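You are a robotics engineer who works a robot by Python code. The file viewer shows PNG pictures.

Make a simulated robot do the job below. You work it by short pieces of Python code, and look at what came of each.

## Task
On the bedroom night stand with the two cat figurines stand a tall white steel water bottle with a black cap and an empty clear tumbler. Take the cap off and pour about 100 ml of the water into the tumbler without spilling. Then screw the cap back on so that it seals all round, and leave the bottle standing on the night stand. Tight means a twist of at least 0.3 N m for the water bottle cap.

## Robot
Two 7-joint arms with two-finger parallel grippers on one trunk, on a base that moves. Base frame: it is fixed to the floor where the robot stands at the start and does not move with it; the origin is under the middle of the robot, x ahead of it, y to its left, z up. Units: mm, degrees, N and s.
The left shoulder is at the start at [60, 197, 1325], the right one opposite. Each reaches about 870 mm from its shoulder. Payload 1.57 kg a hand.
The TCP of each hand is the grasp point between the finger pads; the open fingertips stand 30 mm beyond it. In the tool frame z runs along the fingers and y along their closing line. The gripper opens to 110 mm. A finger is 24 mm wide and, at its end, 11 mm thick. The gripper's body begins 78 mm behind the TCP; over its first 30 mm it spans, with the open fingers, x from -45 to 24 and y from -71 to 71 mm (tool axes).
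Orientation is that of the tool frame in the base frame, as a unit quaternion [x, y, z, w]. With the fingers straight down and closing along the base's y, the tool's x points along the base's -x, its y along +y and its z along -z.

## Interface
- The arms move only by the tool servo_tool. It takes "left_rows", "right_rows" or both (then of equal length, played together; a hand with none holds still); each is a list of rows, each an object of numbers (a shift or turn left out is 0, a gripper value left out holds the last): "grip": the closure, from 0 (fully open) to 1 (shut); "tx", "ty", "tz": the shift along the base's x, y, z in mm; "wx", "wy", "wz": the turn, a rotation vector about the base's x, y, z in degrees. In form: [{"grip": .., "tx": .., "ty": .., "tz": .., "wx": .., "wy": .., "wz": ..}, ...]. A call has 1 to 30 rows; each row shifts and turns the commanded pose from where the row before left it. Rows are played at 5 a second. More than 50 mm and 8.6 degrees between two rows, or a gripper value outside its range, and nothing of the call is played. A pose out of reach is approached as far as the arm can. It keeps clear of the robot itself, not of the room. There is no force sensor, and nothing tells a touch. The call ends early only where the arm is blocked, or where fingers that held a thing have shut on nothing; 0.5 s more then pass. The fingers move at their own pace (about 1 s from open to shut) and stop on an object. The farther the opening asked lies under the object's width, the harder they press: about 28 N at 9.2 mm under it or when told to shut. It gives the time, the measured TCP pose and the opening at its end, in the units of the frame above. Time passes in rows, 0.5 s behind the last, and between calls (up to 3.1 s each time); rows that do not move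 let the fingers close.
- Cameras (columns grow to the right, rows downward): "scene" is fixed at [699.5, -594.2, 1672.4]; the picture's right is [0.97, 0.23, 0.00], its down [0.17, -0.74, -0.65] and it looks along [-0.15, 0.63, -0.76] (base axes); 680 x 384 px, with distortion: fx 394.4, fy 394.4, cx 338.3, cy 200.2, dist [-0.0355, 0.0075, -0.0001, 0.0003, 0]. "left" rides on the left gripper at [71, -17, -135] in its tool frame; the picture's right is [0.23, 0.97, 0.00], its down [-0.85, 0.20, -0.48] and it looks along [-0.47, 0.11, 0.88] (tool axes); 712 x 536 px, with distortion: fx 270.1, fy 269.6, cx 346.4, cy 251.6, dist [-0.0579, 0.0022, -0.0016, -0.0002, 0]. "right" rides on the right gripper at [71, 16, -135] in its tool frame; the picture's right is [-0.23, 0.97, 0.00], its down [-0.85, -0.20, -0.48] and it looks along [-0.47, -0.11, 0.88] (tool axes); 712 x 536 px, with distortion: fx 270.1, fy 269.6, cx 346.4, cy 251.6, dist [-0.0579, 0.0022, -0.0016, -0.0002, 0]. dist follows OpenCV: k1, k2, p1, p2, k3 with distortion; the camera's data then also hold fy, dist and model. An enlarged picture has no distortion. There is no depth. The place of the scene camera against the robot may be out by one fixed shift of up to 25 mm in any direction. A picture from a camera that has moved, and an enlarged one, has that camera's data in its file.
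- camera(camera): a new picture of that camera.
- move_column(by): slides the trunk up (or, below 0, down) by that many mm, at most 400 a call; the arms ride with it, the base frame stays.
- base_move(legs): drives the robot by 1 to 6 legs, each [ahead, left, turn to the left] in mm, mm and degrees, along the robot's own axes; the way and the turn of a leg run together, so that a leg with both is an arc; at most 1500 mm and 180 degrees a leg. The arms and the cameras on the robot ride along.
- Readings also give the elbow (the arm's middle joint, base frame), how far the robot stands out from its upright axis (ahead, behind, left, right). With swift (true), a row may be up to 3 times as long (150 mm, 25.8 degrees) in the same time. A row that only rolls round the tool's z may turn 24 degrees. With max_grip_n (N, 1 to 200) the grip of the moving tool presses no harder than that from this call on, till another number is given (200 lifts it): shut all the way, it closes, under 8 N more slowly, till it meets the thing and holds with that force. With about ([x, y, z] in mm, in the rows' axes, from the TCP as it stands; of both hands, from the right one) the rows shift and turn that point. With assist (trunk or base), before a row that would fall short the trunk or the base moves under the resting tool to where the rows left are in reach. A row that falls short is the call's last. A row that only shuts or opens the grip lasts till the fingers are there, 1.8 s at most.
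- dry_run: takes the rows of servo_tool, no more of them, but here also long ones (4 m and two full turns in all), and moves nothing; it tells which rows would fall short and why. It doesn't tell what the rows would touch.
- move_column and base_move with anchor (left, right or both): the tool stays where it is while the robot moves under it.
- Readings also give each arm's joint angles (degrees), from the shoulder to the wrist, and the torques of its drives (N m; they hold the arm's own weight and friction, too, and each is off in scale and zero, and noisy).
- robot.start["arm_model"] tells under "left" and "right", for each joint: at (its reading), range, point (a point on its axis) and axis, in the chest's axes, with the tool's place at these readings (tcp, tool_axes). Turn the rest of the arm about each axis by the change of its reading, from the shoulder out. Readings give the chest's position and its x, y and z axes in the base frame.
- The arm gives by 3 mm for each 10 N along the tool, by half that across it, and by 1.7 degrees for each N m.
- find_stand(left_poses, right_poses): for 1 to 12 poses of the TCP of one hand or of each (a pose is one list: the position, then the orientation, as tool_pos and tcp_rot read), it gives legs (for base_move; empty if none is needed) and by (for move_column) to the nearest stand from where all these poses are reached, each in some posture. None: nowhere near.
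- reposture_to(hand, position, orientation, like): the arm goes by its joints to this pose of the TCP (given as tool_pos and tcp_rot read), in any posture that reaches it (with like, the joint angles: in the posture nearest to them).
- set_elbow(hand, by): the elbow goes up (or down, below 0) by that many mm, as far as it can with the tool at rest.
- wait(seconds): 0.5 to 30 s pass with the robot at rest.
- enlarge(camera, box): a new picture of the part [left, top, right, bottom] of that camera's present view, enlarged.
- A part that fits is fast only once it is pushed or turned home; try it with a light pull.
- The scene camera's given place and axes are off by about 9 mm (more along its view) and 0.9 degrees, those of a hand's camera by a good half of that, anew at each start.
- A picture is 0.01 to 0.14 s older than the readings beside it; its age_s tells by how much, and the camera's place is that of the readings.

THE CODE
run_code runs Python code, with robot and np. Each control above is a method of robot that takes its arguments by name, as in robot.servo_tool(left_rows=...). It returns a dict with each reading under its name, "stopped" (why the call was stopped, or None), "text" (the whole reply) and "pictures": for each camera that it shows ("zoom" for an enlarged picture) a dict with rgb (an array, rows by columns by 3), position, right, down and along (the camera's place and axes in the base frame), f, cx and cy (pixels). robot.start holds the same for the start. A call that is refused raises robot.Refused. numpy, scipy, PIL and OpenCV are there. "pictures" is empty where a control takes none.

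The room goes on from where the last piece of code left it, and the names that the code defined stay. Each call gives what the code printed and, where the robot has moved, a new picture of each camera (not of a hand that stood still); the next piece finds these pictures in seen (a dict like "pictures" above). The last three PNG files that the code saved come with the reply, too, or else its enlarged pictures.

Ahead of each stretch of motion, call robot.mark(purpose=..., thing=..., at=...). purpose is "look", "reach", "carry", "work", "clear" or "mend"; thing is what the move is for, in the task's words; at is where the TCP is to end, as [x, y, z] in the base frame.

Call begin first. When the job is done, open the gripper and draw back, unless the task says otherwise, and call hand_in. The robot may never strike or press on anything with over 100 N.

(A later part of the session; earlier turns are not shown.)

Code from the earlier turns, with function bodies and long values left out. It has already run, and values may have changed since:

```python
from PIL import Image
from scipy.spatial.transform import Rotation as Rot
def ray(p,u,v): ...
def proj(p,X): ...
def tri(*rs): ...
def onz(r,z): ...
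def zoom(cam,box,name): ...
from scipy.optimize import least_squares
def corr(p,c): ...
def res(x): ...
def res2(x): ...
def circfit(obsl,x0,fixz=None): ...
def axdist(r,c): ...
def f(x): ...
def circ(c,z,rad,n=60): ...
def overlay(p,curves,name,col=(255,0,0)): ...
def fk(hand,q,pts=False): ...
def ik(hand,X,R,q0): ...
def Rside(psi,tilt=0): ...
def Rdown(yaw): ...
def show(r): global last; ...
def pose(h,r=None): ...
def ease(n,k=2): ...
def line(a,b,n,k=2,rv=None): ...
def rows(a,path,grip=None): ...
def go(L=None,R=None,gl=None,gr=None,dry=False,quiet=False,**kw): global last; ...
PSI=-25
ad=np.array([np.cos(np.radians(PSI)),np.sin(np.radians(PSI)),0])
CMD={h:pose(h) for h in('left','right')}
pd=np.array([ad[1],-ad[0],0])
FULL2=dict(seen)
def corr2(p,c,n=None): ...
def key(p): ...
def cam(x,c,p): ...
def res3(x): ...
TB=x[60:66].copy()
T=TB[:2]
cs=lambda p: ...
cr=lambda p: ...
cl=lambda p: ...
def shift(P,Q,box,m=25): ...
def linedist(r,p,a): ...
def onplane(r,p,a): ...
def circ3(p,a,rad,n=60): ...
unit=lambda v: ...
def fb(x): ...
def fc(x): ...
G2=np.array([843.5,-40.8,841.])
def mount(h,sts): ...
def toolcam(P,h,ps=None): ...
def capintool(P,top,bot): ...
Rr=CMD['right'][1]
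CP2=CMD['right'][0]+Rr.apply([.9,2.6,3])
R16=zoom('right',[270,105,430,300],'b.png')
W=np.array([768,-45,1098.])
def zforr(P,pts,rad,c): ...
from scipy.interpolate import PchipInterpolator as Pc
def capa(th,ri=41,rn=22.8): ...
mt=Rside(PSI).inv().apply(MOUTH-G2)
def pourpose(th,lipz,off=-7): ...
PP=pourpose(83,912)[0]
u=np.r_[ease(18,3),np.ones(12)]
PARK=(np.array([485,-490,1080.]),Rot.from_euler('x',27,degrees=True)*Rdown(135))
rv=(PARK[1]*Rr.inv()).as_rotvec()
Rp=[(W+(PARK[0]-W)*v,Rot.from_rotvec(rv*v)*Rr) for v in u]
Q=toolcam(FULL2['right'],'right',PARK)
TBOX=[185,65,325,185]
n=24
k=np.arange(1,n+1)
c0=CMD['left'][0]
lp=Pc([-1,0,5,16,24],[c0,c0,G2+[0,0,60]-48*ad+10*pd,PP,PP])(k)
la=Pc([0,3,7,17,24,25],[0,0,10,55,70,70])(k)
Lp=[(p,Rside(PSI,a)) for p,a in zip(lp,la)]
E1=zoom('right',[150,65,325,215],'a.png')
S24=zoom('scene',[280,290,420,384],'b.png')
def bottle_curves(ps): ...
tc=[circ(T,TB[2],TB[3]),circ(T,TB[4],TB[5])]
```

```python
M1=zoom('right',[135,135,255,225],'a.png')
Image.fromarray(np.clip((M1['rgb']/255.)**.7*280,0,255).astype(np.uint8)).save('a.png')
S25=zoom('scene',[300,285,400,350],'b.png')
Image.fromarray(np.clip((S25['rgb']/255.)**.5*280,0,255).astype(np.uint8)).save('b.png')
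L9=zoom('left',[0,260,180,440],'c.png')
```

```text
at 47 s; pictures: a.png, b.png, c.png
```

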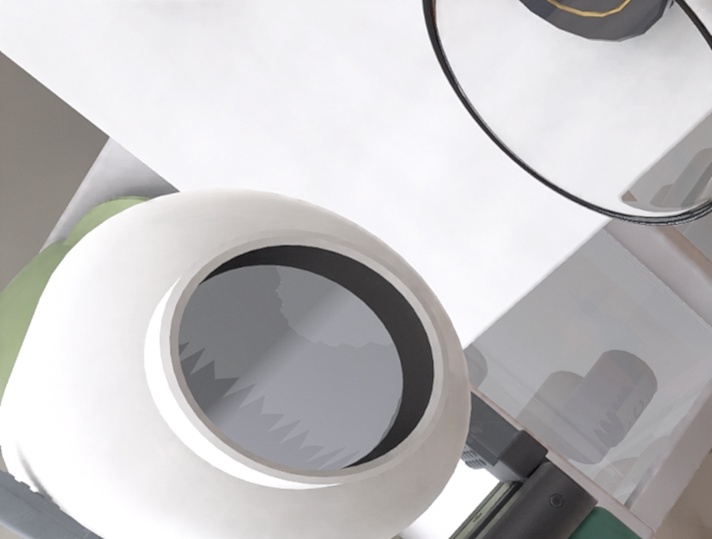

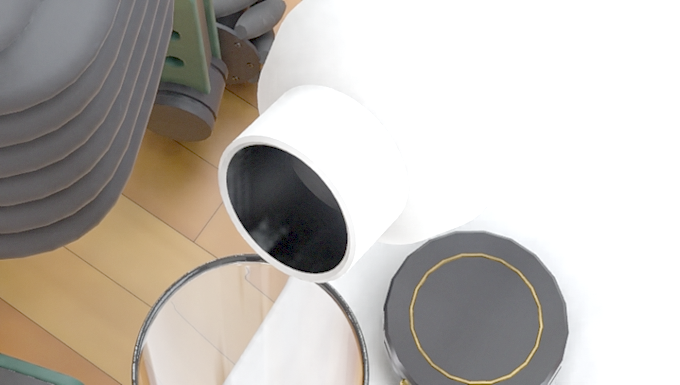

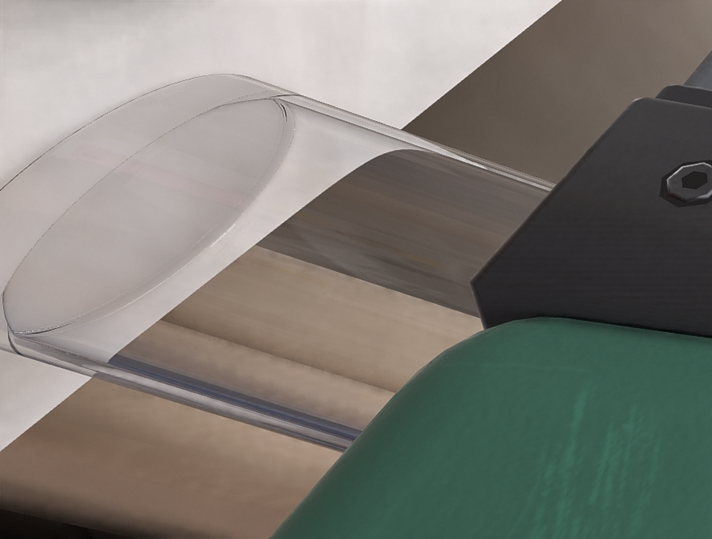

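```python
robot.mark(purpose='work',thing='water into the tumbler',at=list(map(float,PP)))
TH=70.
def tilt(to,n,k=1,quiet=True):
    global TH
    r=go([(PP,Rside(PSI,TH+(to-TH)*v)) for v in ease(n,k)],quiet=quiet);TH=to;return r
r=tilt(79,7,quiet=False)
E2=zoom('right',[170,65,325,195],'a.png')
S26=zoom('scene',[290,305,400,384],'b.png')
```

```text
t 48.7 stopped None
left [708.4, -152.6, 917.5] [0.556, 0.437, 0.321, 0.63] w 86.0 
  q [-24.8, 87.9, 22.9, 102.2, 0.9, -100.4, -101.4] 
  tau [0.04, -20.31, 4.28, -3.54, -1.53, -3.47, -0.01] elbow [551.1, 55.9, 1207.4]
right [484.8, -491.3, 1077.4] [0.897, -0.373, -0.091, -0.217] w 58.6 
  q [107.7, 52.9, 66.9, 99.3, -28.4, 79.0, -167.0] 
  tau [-0.36, -12.23, 6.01, -3.72, 0.52, 0.5, 0.02] elbow [228.4, -451.7, 1402.4]
chest [220.1, -3.7, 1225.1] [214.9, -0.3, -0.1]
left err [ 1.44 -2.63  1.26] [-0.15  0.08  0.17]
right err [-0.2 -1.3 -2.6] [ 0.23  0.15 -0.12]
at 50 s; pictures: scene, left, a.png, b.png
```

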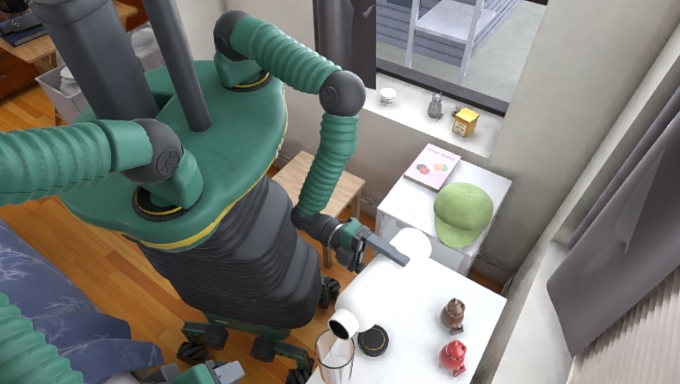

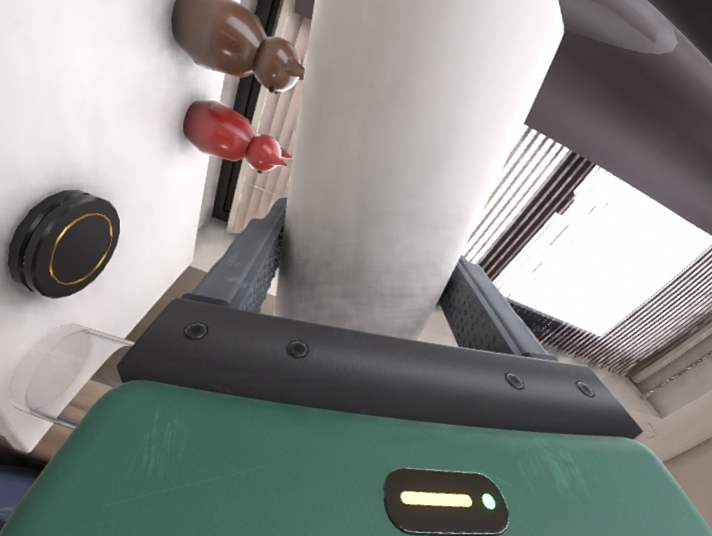

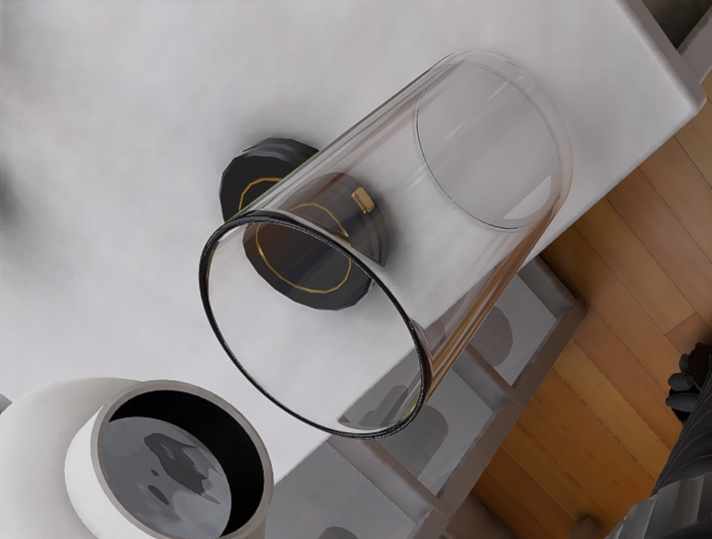

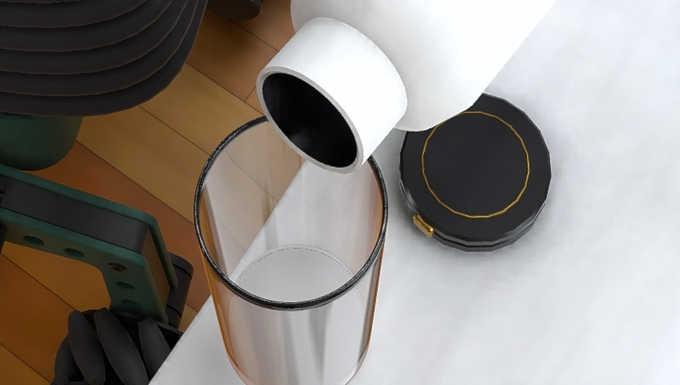

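```python
def look():
    global EE,SS,LL
    EE=zoom('right',[180,65,325,190],'a.png')
    SS=zoom('scene',[290,310,400,384],'b.png')
    LL=zoom('left',[0,315,160,465],'c.png')
r=tilt(82,4)
look()
```

```text
at 52 s; pictures: scene, a.png, b.png, c.png
```

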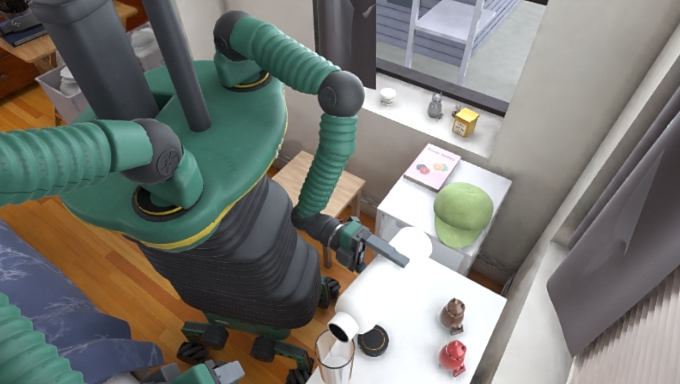

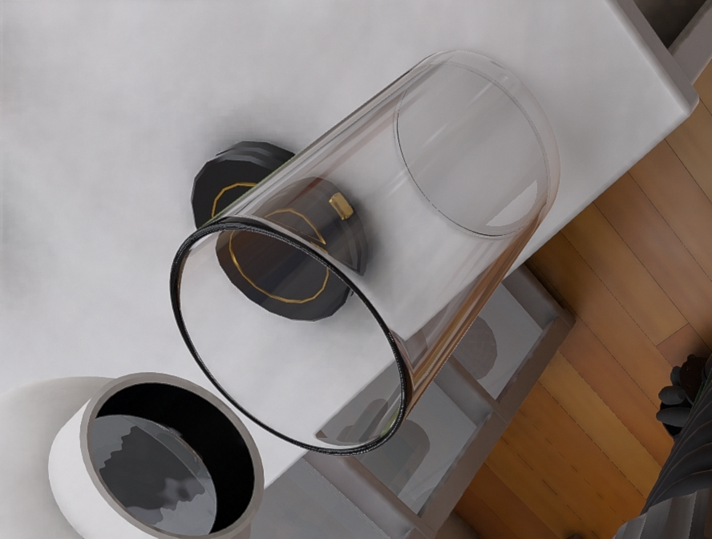

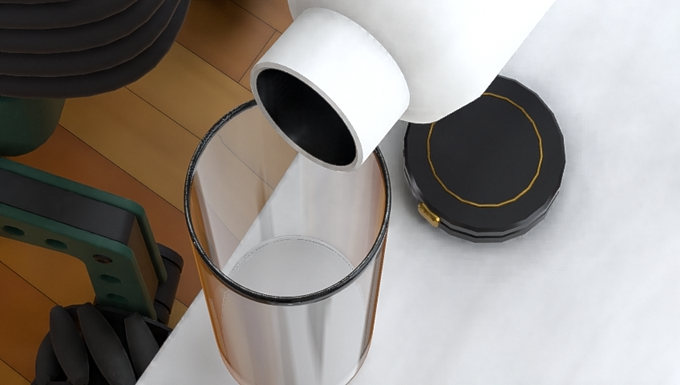

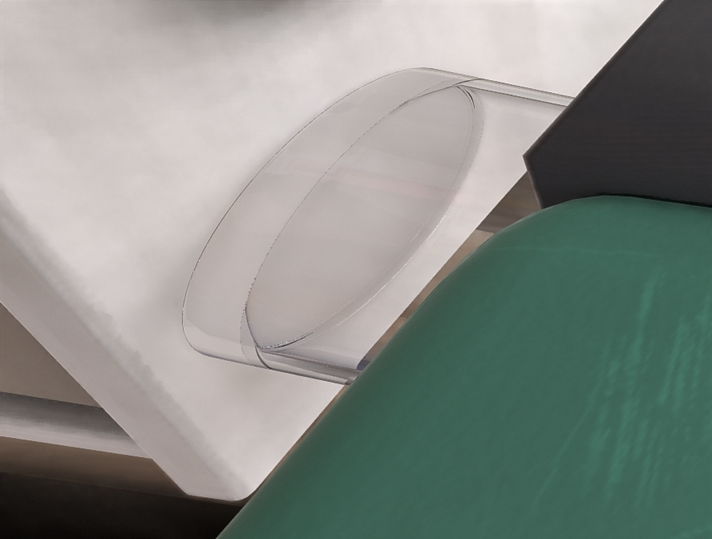

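```python
EE0,SS0,LL0=EE,SS,LL
r=tilt(84.5,4)
look()
```

```text
at 55 s; pictures: scene, a.png, b.png, c.png
```

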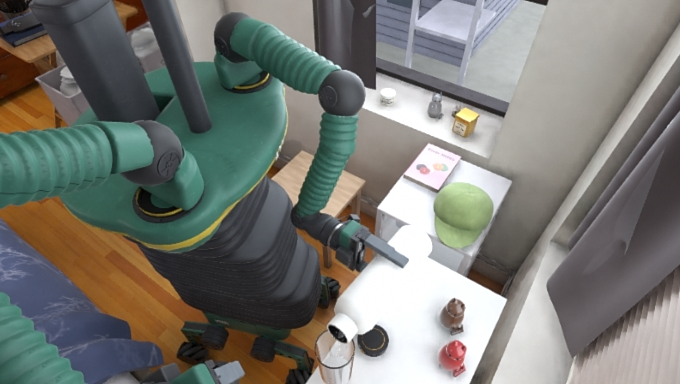

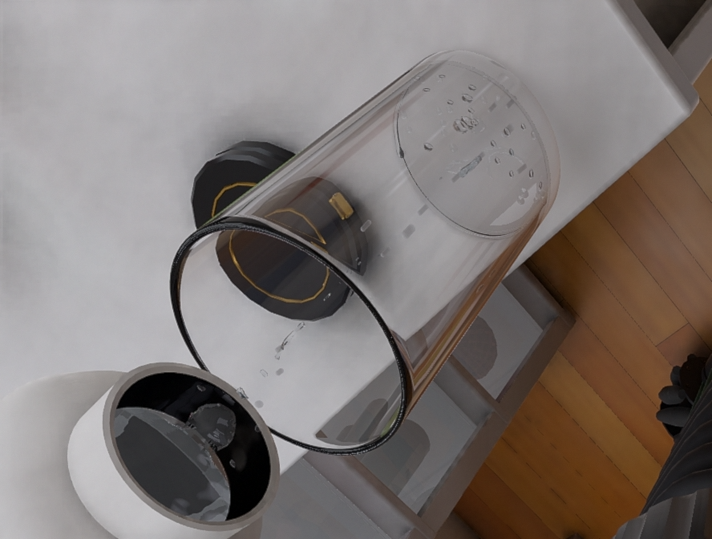

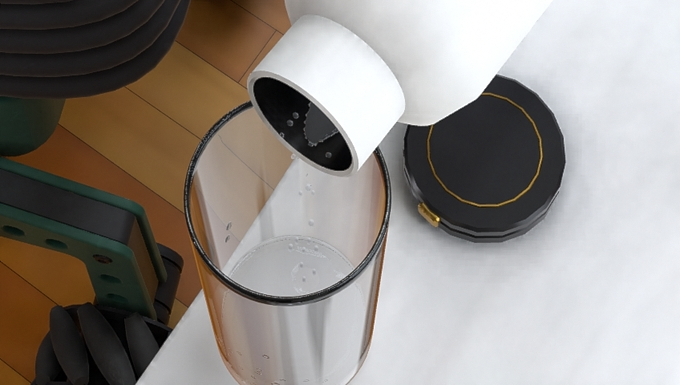

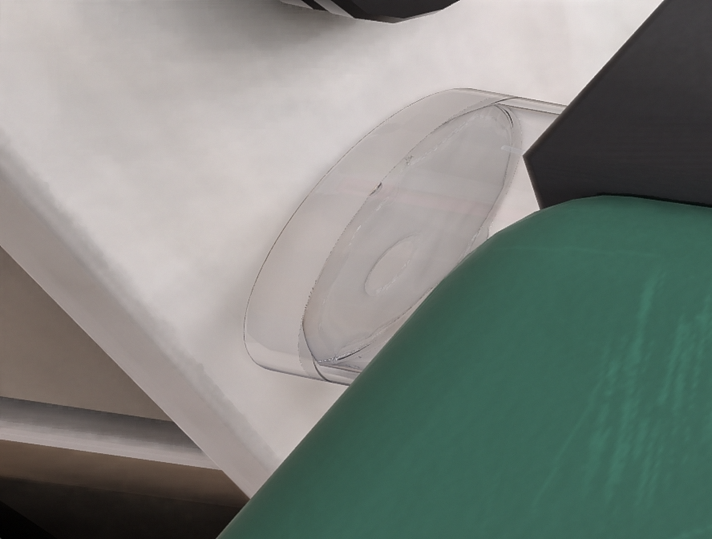

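```python
look()
ri=lambda z:np.interp(z,[739.4,888.4],[32.0,37.3])
def vol(z):
    a,b=ri(739.4),ri(z);return np.pi*(z-739.4)*(a*a+a*b+b*b)/3000
print([(z,round(vol(z))) for z in(745,750,755,760,765,770,775)])
```

```text
[(745, 18), (750, 35), (755, 51), (760, 68), (765, 85), (770, 102), (775, 119)]
at 61 s; pictures: a.png, b.png, c.png
```

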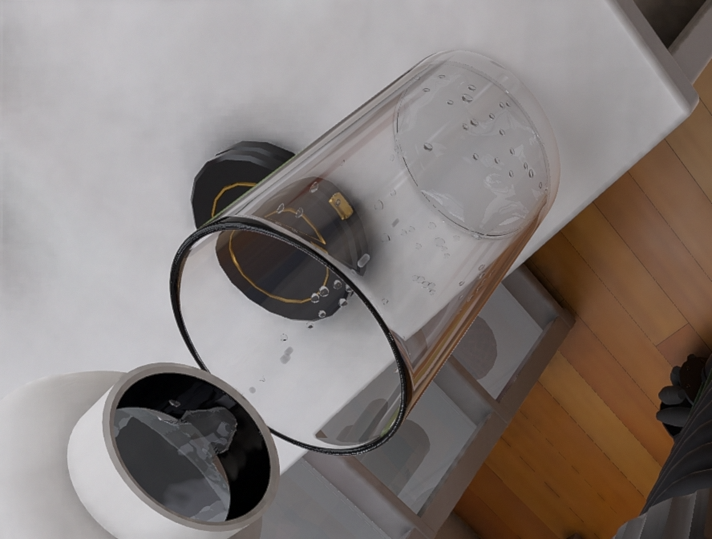

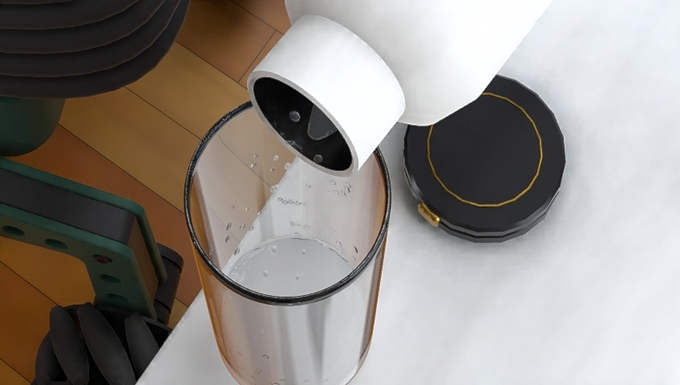

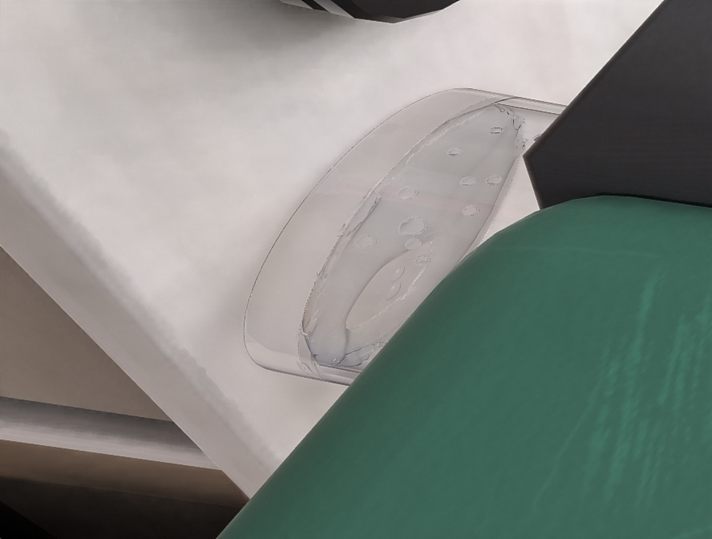

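```python
r=tilt(85.7,3)
robot.wait(seconds=1.5)
look()
```

```text
at 70 s; pictures: scene, a.png, b.png, c.png
```

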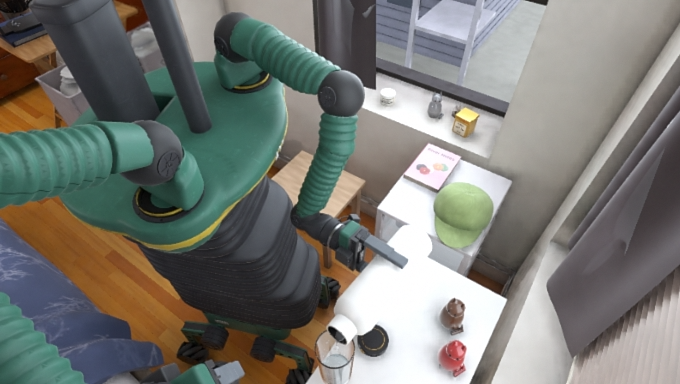

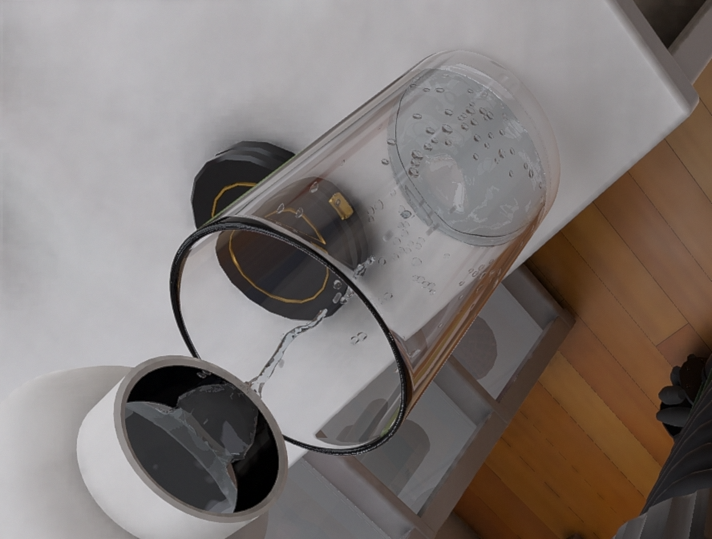

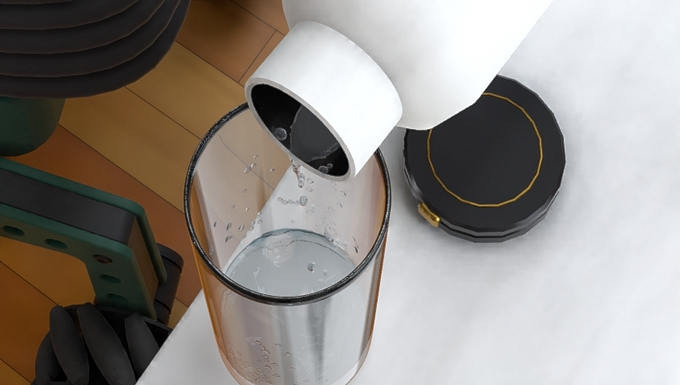

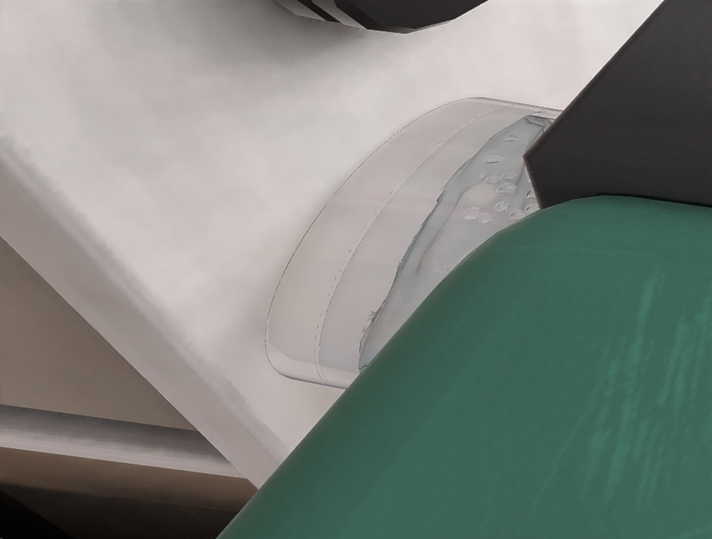

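```python
EE=zoom('right',[180,65,325,190],'a.png')
PR=pose('right')
Q=toolcam(EE,'right',PR)
fl,e=circfit([(Q,[(397,120),(405,165),(432,207),(470,231),(500,236),(549,180),(440,68)])],[*T,739.4,32],739.4);print(fl,e)
rm,e=circfit([(Q,[(170,285),(228,217),(413,390),(355,455),(215,385),(345,270)])],[*T,888.4,40],888.4);print(rm,e)
def lvlcurve(z):
    c=fl[:2]+(rm[:2]-fl[:2])*(z-739.4)/149;return circ(c,z,ri(z)+fl[3]-32,73)
def marks(P,name):overlay(toolcam(P,'right',PR),[lvlcurve(z)[10:18] for z in(739.4,754.6,769.4)],name)
marks(EE,'a.png')
print([(round(vol(z)),proj(Q,lvlcurve(z)[14])[0]) for z in(739.4,745,750,755,760,765,769.4)])
```

```text
[ 625.05 -332.91  739.4    32.16] 0.4226764767790101
[ 625.05 -332.86  888.4    40.63] 0.4796907389262657
[(0, array([429.78, 203.69])), (18, array([424.01, 209.85])), (35, array([418.78, 215.41])), (51, array([413.48, 221.05])), (68, array([408.12, 226.76])), (85, array([402.69, 232.55])), (100, array([397.85, 237.7 ]))]
at 74 s; pictures: a.png
```

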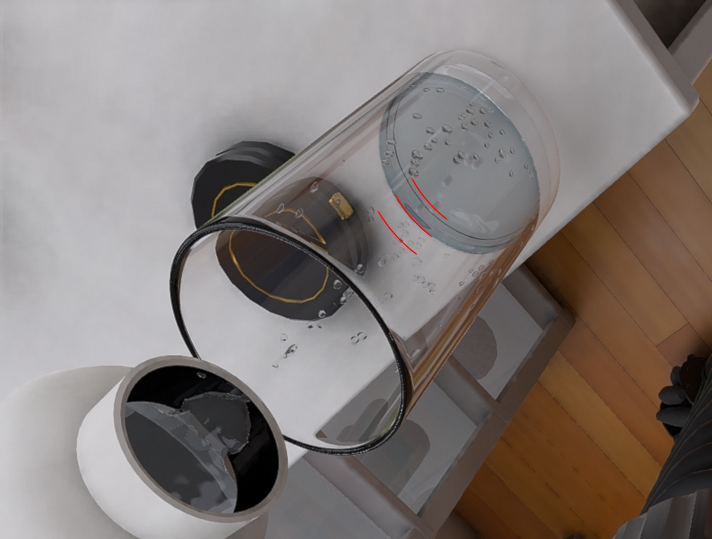

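```python
from scipy.ndimage import map_coordinates,gaussian_filter1d
ZS=np.arange(746,786,.25)
UV=np.array([proj(Q,lvlcurve(z)[5:22]) for z in ZS])
def level(P):
    im=P['rgb'][...,0].astype(float)
    pr=np.median(map_coordinates(im,[UV[...,1],UV[...,0]],order=1),axis=1)
    w=10;sc=[np.median(pr[i:i+w])-np.median(pr[i-w:i])+.3*(pr[i:i+w].mean()-pr[i-w:i].mean()) for i in range(w,len(pr)-w)]
    i=int(np.argmax(sc))+w;return ZS[i],vol(ZS[i]),max(sc)
chk=level(EE);print('check',chk)
assert 44<chk[1]<58
snap=lambda:robot.enlarge(camera='right',box=[180,65,325,190])['pictures']['zoom']
v=level(snap());print('now',v)
log=[v[1]]
if v[1]<92:
    tilt(86.5 if v[1]<70 else 86.1,2,0)
    for i in range(30):
        P=snap();v=level(P);log.append(round(v[1],1))
        if v[1]>=94 or v[2]<8:break
print(log)
if v[1]>=92 or v[2]<8:
    r=tilt(76,5,1)
EE=snap();marks(EE,'a.png');print(level(EE))
```

```text
check (np.float64(755.5), np.float64(52.72600038063476), np.float64(64.12195443269489))
now (np.float64(757.25), np.float64(58.57019575978248), np.float64(58.05435172803982))
[np.float64(58.57019575978248), np.float64(67.0), np.float64(70.3), np.float64(63.6), np.float64(74.5), np.float64(77.9), np.float64(77.1), np.float64(80.5), np.float64(83.0), np.float64(84.7), np.float64(91.5), np.float64(99.2)]
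(np.float64(767.0), np.float64(91.54080847739097), np.float64(62.1975379263874))
at 86 s; pictures: scene, left, a.png
```

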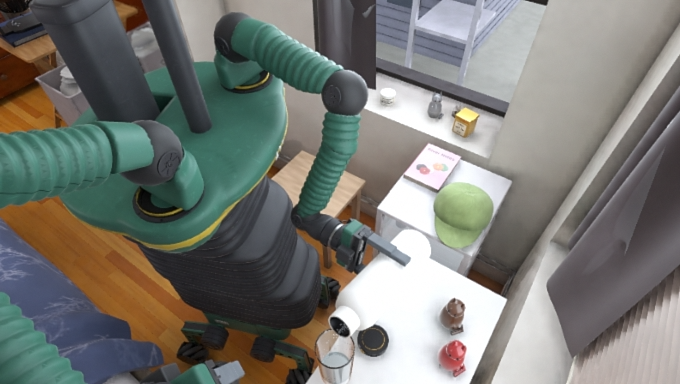

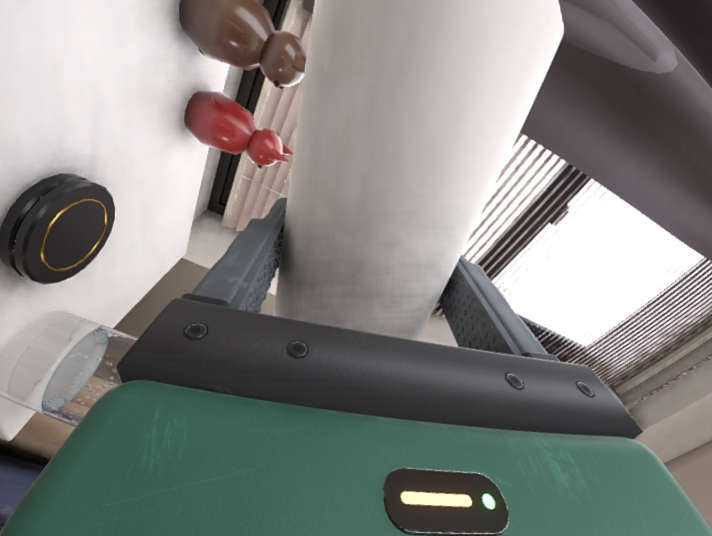

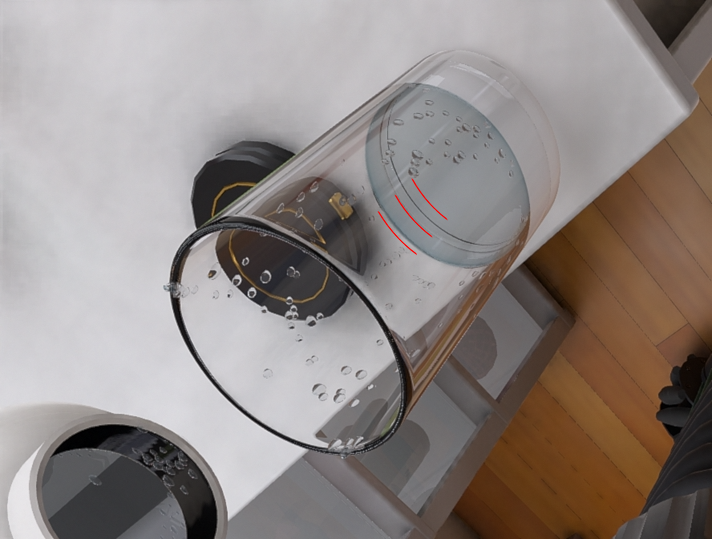

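```python
EE=snap();print(level(EE))
W1=zoom('right',[235,65,315,135],'a.png')
W2=zoom('left',[0,295,150,440],'b.png')
W3=zoom('scene',[290,310,400,384],'c.png')
show(last)
```

```text
(np.float64(766.75), np.float64(90.68668622062704), np.float64(58.710353299682595))
t 85.8 stopped None
left [706.7, -152.2, 917.0] [0.546, 0.453, 0.302, 0.637] w 85.9 
  q [-23.4, 87.6, 24.2, 103.0, -0.2, -100.2, -99.8] 
  tau [0.1, -19.93, 4.76, -2.39, -1.4, -3.4, -0.04] elbow [556.7, 59.2, 1207.5]
right [484.8, -491.2, 1077.5] [0.897, -0.373, -0.091, -0.217] w 58.6 
  q [107.9, 52.5, 67.2, 99.1, -28.1, 79.5, -167.0] 
  tau [-0.25, -11.72, 5.92, -3.46, 0.49, 0.47, 0.03] elbow [229.4, -449.4, 1402.1]
chest [220.2, -3.4, 1222.4] [214.9, -0.3, -0.1]
at 86 s; pictures: a.png, b.png, c.png
```

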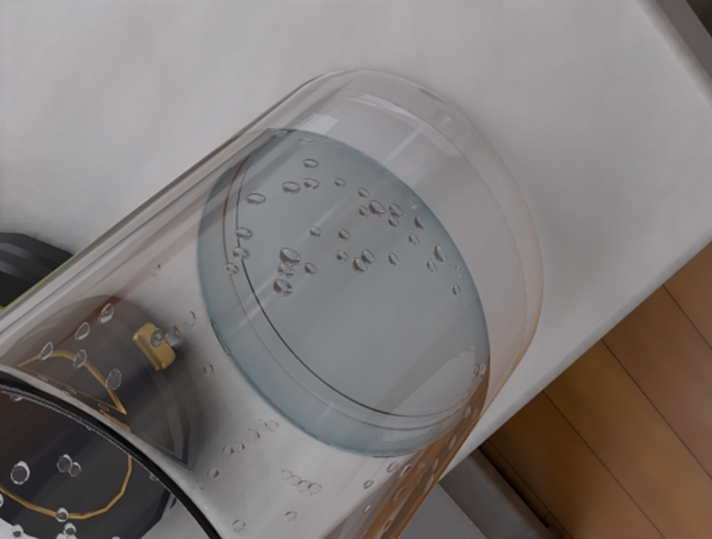

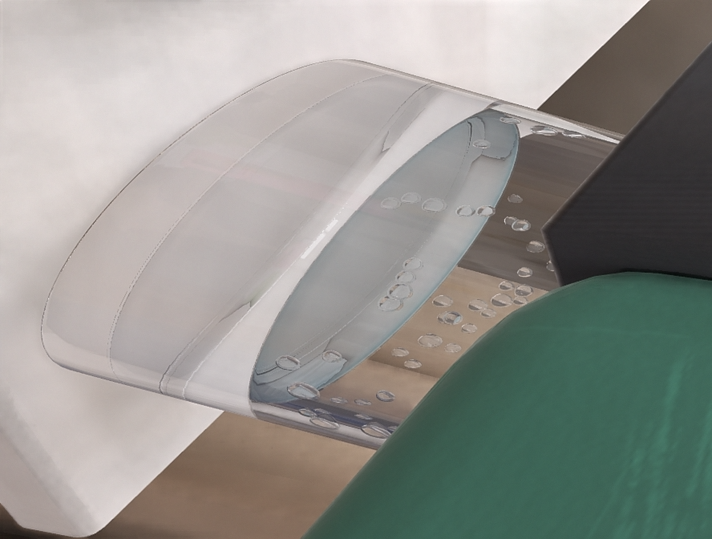

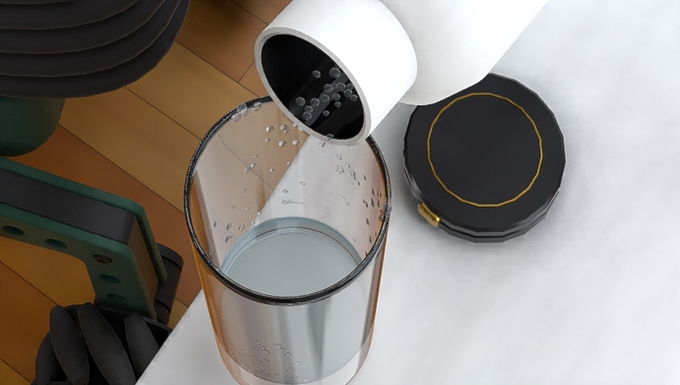

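```python
Qw=toolcam(W1,'right',PR)
wp=[(197,250),(215,180),(275,128),(350,147),(420,200),(470,275),(490,350),(390,457),(310,435),(240,370),(207,310)]
def fw(x):return [np.linalg.norm(onz(ray(Qw,*q),x[0])[:2]-fl[:2])-x[1] for q in wp]
rw=least_squares(fw,[767,33]);print(rw.x,rw.fun)
Ql=toolcam(W2,'left',pose('left'))
wl=[(251,385),(275,320),(320,255),(380,188),(440,135),(490,111),(520,140),(500,200),(450,272),(390,338),(330,383)]
cw,e=circfit([(Ql,wl)],[*T,767,33],rw.x[0]);print(cw,e)
flp=[(112,350),(135,283),(190,205),(255,143),(320,100),(385,75)]
bp=[(42,335),(70,258),(130,182),(200,122),(270,80),(335,60)]
for pts in(flp,bp):
    q=least_squares(lambda x:[np.linalg.norm(onz(ray(Ql,*p),x[0])[:2]-cw[:2])-x[1] for p in pts],[739,33]);print(q.x,q.fun)
Qe=toolcam(LL0,'left',(pose('left')[0],Rside(PSI,82)))
fe=[(246,310),(262,262),(300,200),(350,143),(405,103),(455,86),(477,115),(460,175),(415,250),(360,305),(305,340),(262,347)]
ce,e=circfit([(Qe,fe)],[*T,739,33],739.4);print('floor empty',ce,e)
q=least_squares(lambda x:[np.linalg.norm(onz(ray(Qe,*p),x[0])[:2]-cw[:2])-x[1] for p in fe],[739,33]);print(q.x,q.fun)
```

```text
[765.03  33.78] [-0.2  -0.48  1.46 -0.02 -0.68 -0.46  0.5  -0.54  0.    0.07  0.34]
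[ 625.35 -340.53  765.03   34.86] 0.8045137839668683
[739.51  35.34] [-0.24 -0.69  0.15  0.46  0.02  0.3 ]
[727.92  35.38] [ 0.1  -0.27  0.12  0.11 -0.04 -0.02]
floor empty [ 624.85 -335.65  739.4    32.41] 1.1694610519276765
[737.01  32.98] [ 0.07 -0.16 -0.02  0.43 -0.3  -0.02 -0.95 -1.38  1.26  0.76  0.15  0.16]
at 86 s; pictures: none, as the robot has not moved
```

```python
UVn=np.array([proj(Q,lvlcurve(z)[42:59]) for z in ZS])
def level2(P):
    im=P['rgb'][...,0].astype(float)
    pr=-np.median(map_coordinates(im,[UVn[...,1],UVn[...,0]],order=1),axis=1)
    w=10;sc=[np.median(pr[i:i+w])-np.median(pr[i-w:i])+.3*(pr[i:i+w].mean()-pr[i-w:i].mean()) for i in range(w,len(pr)-w)]
    zn=ZS[int(np.argmax(sc))+w];zf=level(P)[0]
    return round(float(vol((zn+zf)/2)*1.02),1),float(zn),float(zf)
v0=level2(EE);print(v0);assert 82<v0[0]<94
angs=[77,78.5,80,81.4,82.6,83.6,84.4,85.1,85.7,86.1,86.4]
go([(PP,Rside(PSI,a)) for a in angs],quiet=True);TH=86.4
log=[v0]
for i in range(16):
    log.append(level2(snap()))
    if (log[-1][0]+log[-2][0])/2>=98 or log[-1][0]>=104:break
print(log)
r=tilt(78,6,1)
robot.wait(seconds=1)
EE=snap();marks(EE,'a.png');print(level2(EE))
```

```text
(88.2, 764.25, 766.75)
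[(88.2, 764.25, 766.75), (88.6, 764.25, 767.0), (93.4, 764.25, 769.75), (93.8, 764.5, 769.75), (93.8, 764.5, 769.75), (94.7, 764.75, 770.0), (95.1, 764.75, 770.25), (95.6, 765.0, 770.25), (96.4, 765.0, 770.75), (96.0, 765.25, 770.25), (97.7, 765.5, 771.0), (97.7, 765.5, 771.0), (98.6, 765.75, 771.25)]
(94.7, 766.0, 768.75)
at 98 s; pictures: scene, a.png
```

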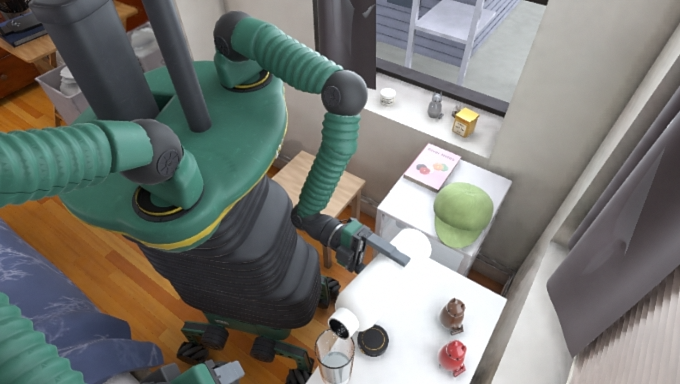

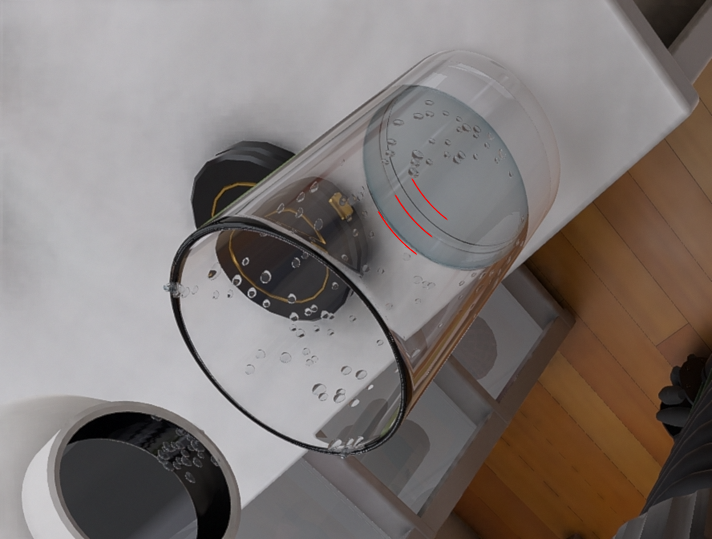

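```python
G3=np.array([826.5,-31.2,840.7])
n=30;k=np.arange(1,n+1)
lp=Pc([0,5,16,21,26,29,30],[PP,PP,G3+[0,0,58]-45*ad+22*pd,G3+[0,0,26]-4*ad,G3+[0,0,4],G3,G3])(k)
la=Pc([-1,0,5,15,20,30],[78,78,62,12,0,0])(k)
Lp=[(p,Rside(PSI,a)) for p,a in zip(lp,la)]
CP3=CP2+(G3-G2);print(CP3)
A3=(CP3+[0,0,48],Rdown(195))
u=np.r_[np.zeros(13),ease(17,3)]
Rp=[(PARK[0]+(A3[0]-PARK[0])*v+[0,0,25*np.sin(np.pi*v**2)],Rot.from_euler('x',27*(1-v),degrees=True)*Rdown(135+60*v**1.3)) for v in u]
print('gap',[(int(np.linalg.norm((l[0]+l[1].apply(mt)-q[0])[:2])),int(q[0][2]-35-(l[0]+l[1].apply(mt))[2])) for l,q in zip(Lp,Rp)])
go(Lp,Rp,dry=True)
```

```text
[ 828.53  -34.1  1039.7 ]
gap [(224, 87), (226, 79), (230, 66), (235, 53), (240, 41), (250, 29), (266, 16), (288, 3), (316, -8), (346, -19), (379, -28), (412, -34), (444, -39), (461, -41), (464, -41), (451, -39), (427, -34), (402, -25), (375, -14), (342, -3), (304, 7), (264, 17), (223, 26), (183, 33), (142, 37), (101, 37), (60, 33), (30, 29), (9, 24), (0, 22)]
every row is in reach
at 98 s; pictures: scene
```

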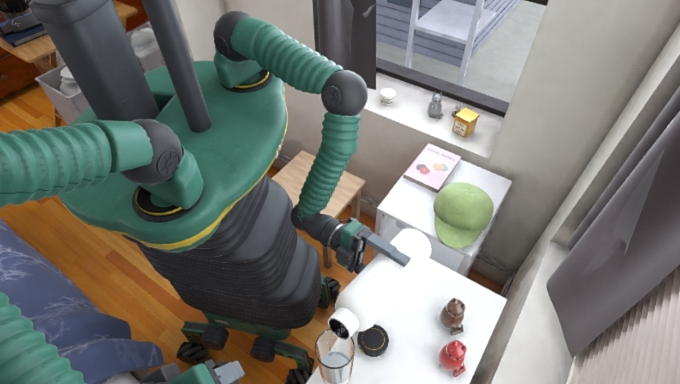

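```python
robot.mark(purpose='carry',thing='water bottle',at=list(map(float,G3)))
r=go(Lp,Rp)
R19=zoom('right',[270,105,430,300],'a.png')
S27=zoom('scene',[425,175,495,235],'b.png')
S28=zoom('scene',[400,185,510,300],'c.png')
LG5=seen['left']
```

```text
t 104.8 stopped None
left [827.4, -32.6, 841.3] [0.153, 0.691, -0.154, 0.69] w 85.9 
  q [4.2, 102.8, 26.5, 81.1, -32.2, -80.0, -24.4] 
  tau [-0.02, -19.14, 6.5, -2.77, -1.51, -3.25, 0.01] elbow [574.8, 203.0, 1126.9]
right [827.1, -34.4, 1086.9] [0.992, 0.129, -0.001, -0.002] w 58.6 
  q [7.7, 62.3, 58.4, 57.0, -49.5, 81.9, -156.5] 
  tau [-0.33, -16.99, 5.13, -4.4, 0.04, 0.13, -0.02] elbow [562.0, -208.4, 1353.3]
chest [221.8, -1.4, 1224.0] [214.9, -0.3, -0.1]
left err [ 0.9 -1.4  0.6] [-0.06  0.1  -0.07]
right err [-1.43 -0.3  -0.8 ] [ 0.21  0.14 -0.18]
at 105 s; pictures: scene, right, left, a.png, b.png, c.png
```

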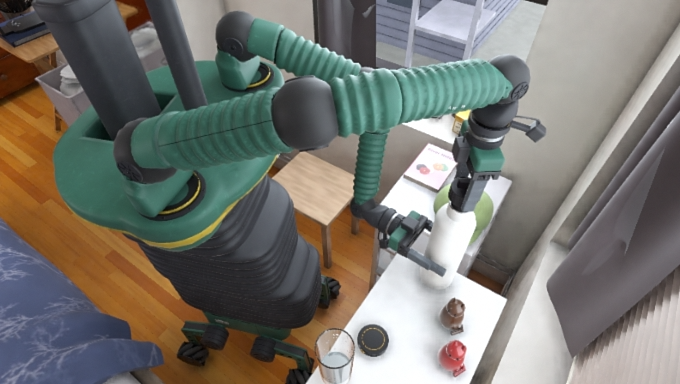

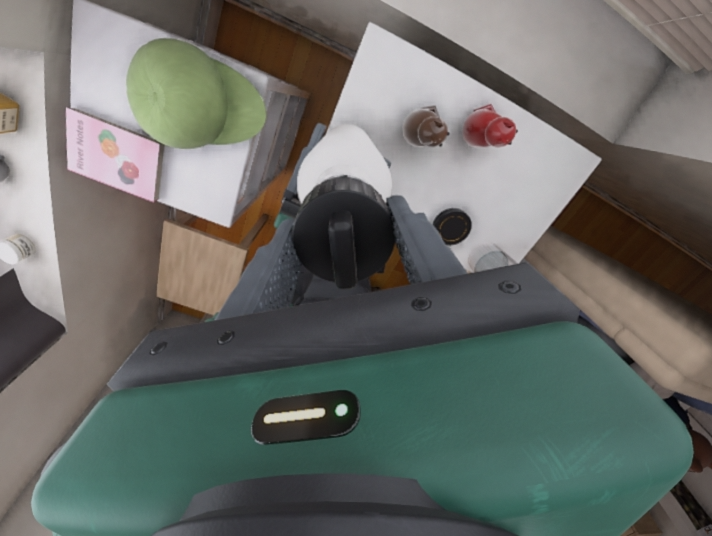

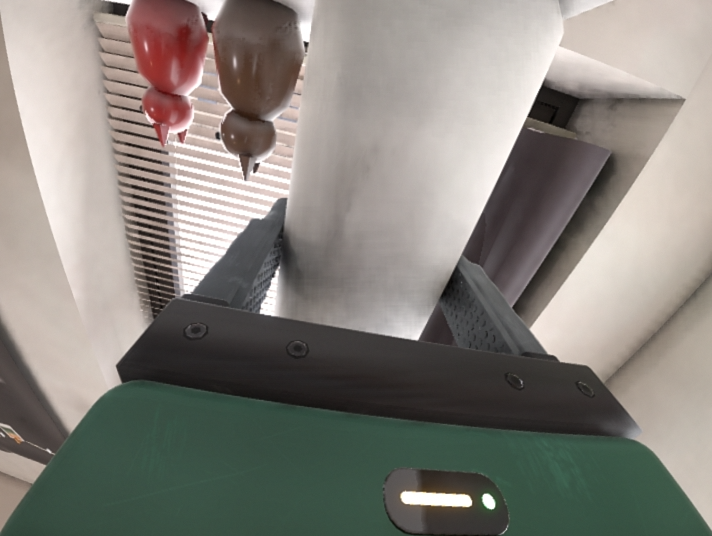

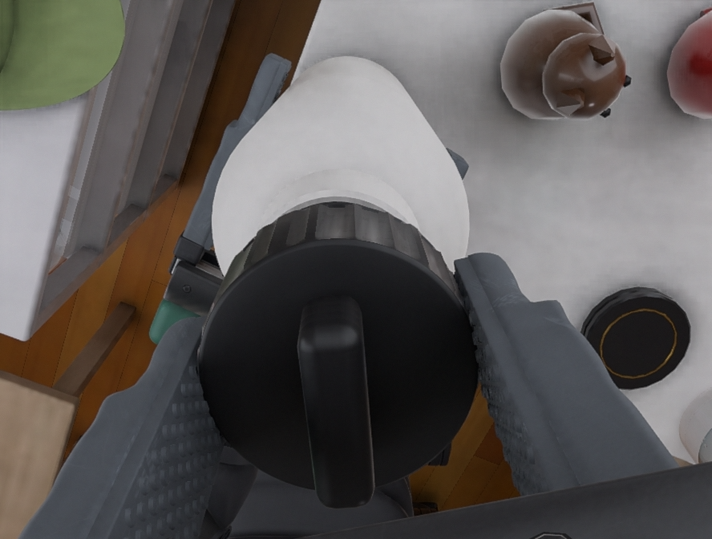

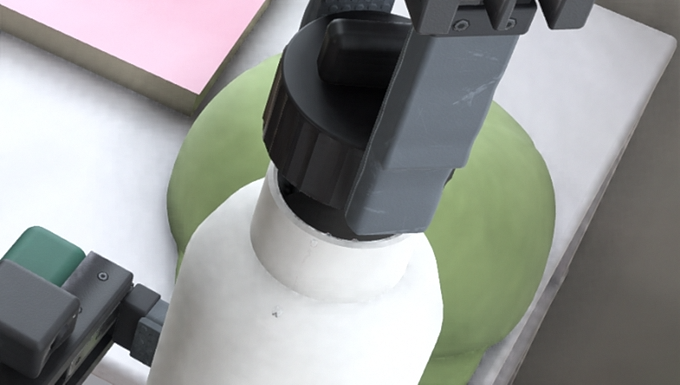

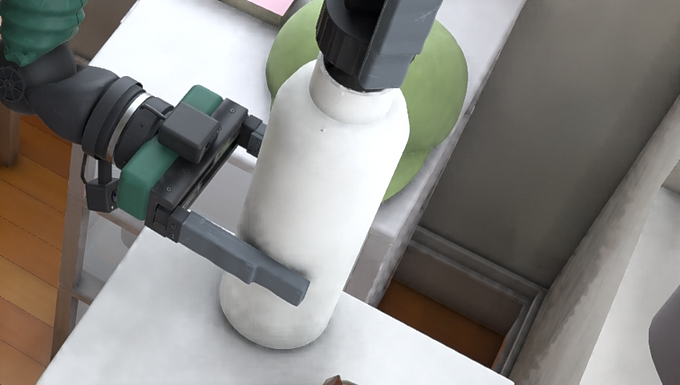

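```python
R20=zoom('right',[285,135,405,225],'a.png')
Qt=toolcam(R20,'right')
zm=pose('right')[0][2]-1031.5
overlay(Qt,[circ([-.2,-.56],zm,25.5),circ([-.2,-.56],zm,22.8),circ([-.2,-.56],zm+56,43.8)],'b.png')
print(shift(R16,R19,(220,240,460,500)))
Qt=toolcam(R19,'right')
print('shoulder',circfit([(Qt,[(212,225),(469,225),(222,178),(456,175)])],[0,0,zm+56,43.8],zm+56))
sil=[(cs(S28),[(270,112),(252,180),(222,285),(402,158),(378,212),(331,316)]),(toolcam(R19,'right',pose('right')),[(275,102),(243,145),(418,102),(443,148)]),(toolcam(LG5,'left',pose('left')),[(311,25),(299,110),(288,195),(552,52),(515,135),(476,220)])]
bb=[(cs(S28),[(231,326),(256,344),(285,349),(310,342),(326,326)])]
rb=least_squares(fb,[828,-34,0,0,-115]);print(rb.x*[1,1,57.3,57.3,1],rb.fun)
overlay(cs(S27),[circ(CP3,1031.5,25.5),circ(CP3,1031.5,22.8),circ(CP3,1052.5,30.3)],'c.png')
```

```text
(0, 0, 0.91)
shoulder (array([  0.49,  -1.03, 111.4 ,  43.97]), np.float64(0.10565771261671841))
[ 829.75  -33.63   -0.2    -0.06 -114.83] [ 0.67 -0.22 -0.19  1.05  0.59 -0.98 -0.34 -0.56  0.87 -1.17 -0.16 -0.43
 -0.83 -0.47 -0.31  0.21  1.62 -0.1  -1.06 -0.41  1.33]
at 105 s; pictures: a.png, b.png, c.png
```

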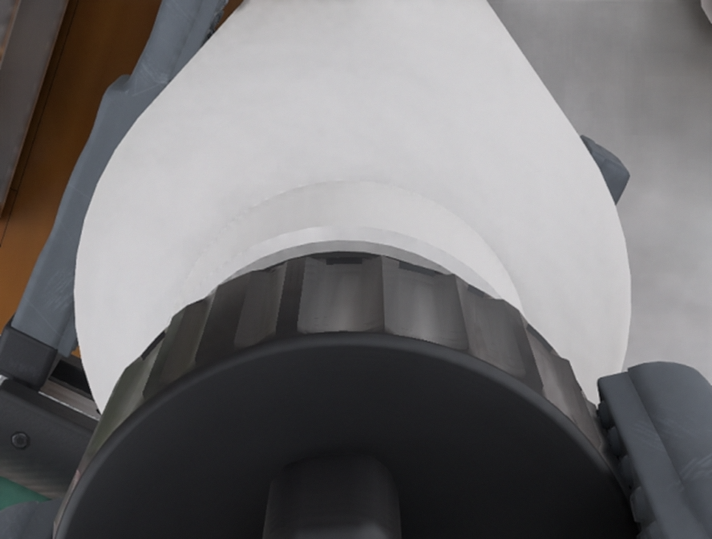

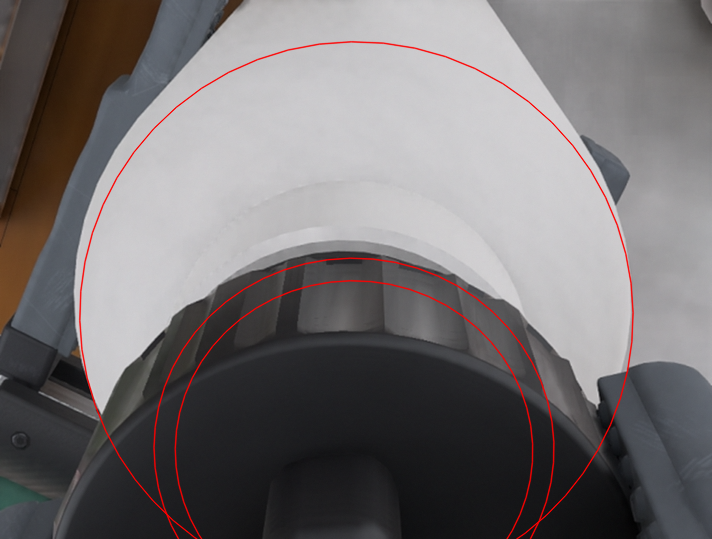

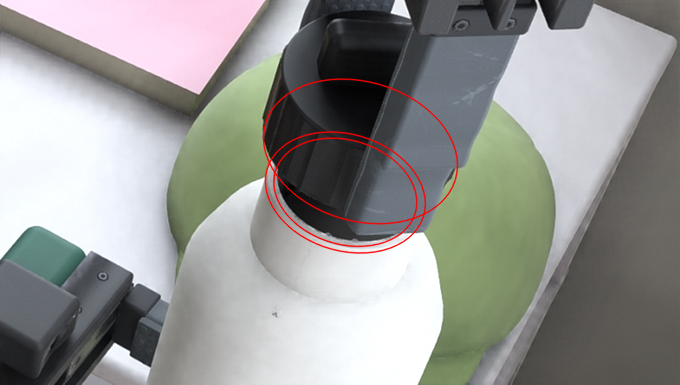

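```python
S29=zoom('scene',[435,185,485,225],'a.png')
Image.fromarray(np.clip((S29['rgb']/255.)**.7*255,0,255).astype(np.uint8)).save('a.png')
g=R20['rgb'].astype(float);Image.fromarray(np.clip((g-150)*3.5,0,255).astype(np.uint8)).save('b.png')
Qt=toolcam(R20,'right')
def cfix(P,pts,z,rad,c0):
    q=least_squares(lambda x:[np.linalg.norm(onz(ray(P,*p),z)[:2]-x)-rad for p in pts],c0);return q.x,np.abs(q.fun).max()
print('rim outer',cfix(Qt,[(345,240),(280,250),(235,273),(400,247),(450,270)],zm,25.5,[0,0]))
print('neck base',cfix(Qt,[(350,180),(420,192),(470,225),(505,272),(270,199),(222,233)],zm+31,25.5,[0,0]))
```

```text
rim outer (array([ 2.  , -1.03]), np.float64(0.12687592506404144))
neck base (array([ 3.25, -0.43]), np.float64(0.22698993002536483))
at 105 s; pictures: a.png, b.png
```

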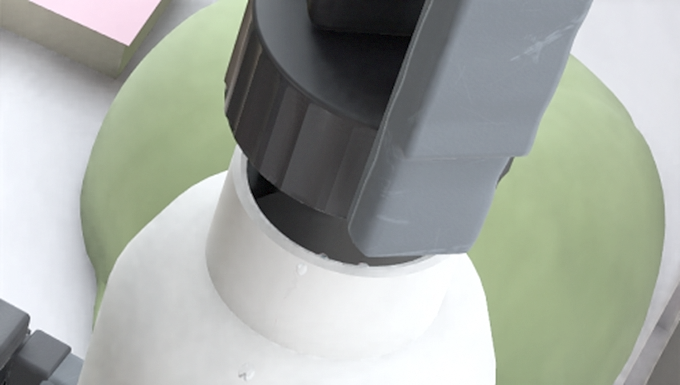

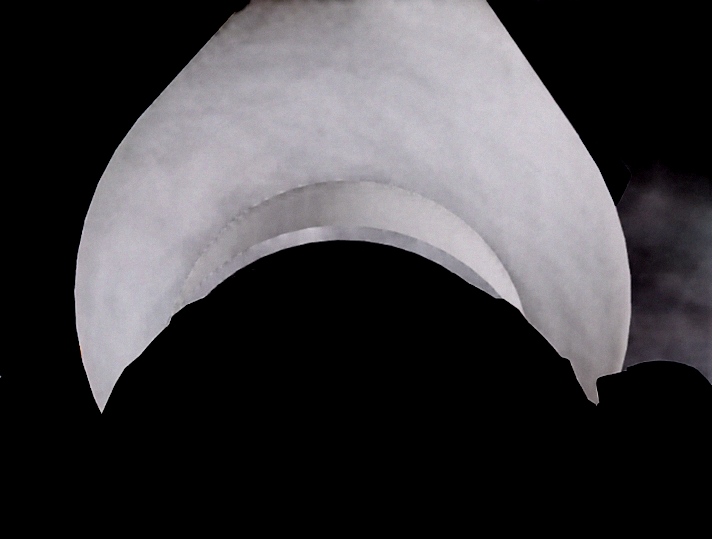

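```python
a_=cfix(cs(S29),[(246,165),(252,197),(280,231),(320,254),(375,266),(420,259)],1031.7,22.8,[828,-34])
b_=cfix(cs(S29),[(232,133),(250,163),(285,194),(320,211),(345,218),(508,172)],1052.5,30.3,[828,-34])
print(a_,b_,a_[0]-b_[0],CMD['right'][1].apply([2.5,-.3,0]))
```

```text
(array([829.73, -31.96]), np.float64(0.40816874379238044)) (array([828.09, -30.67]), np.float64(0.36991545297722794)) [ 1.64 -1.28] [2.34 0.94 0.  ]
at 105 s; pictures: none, as the robot has not moved
```

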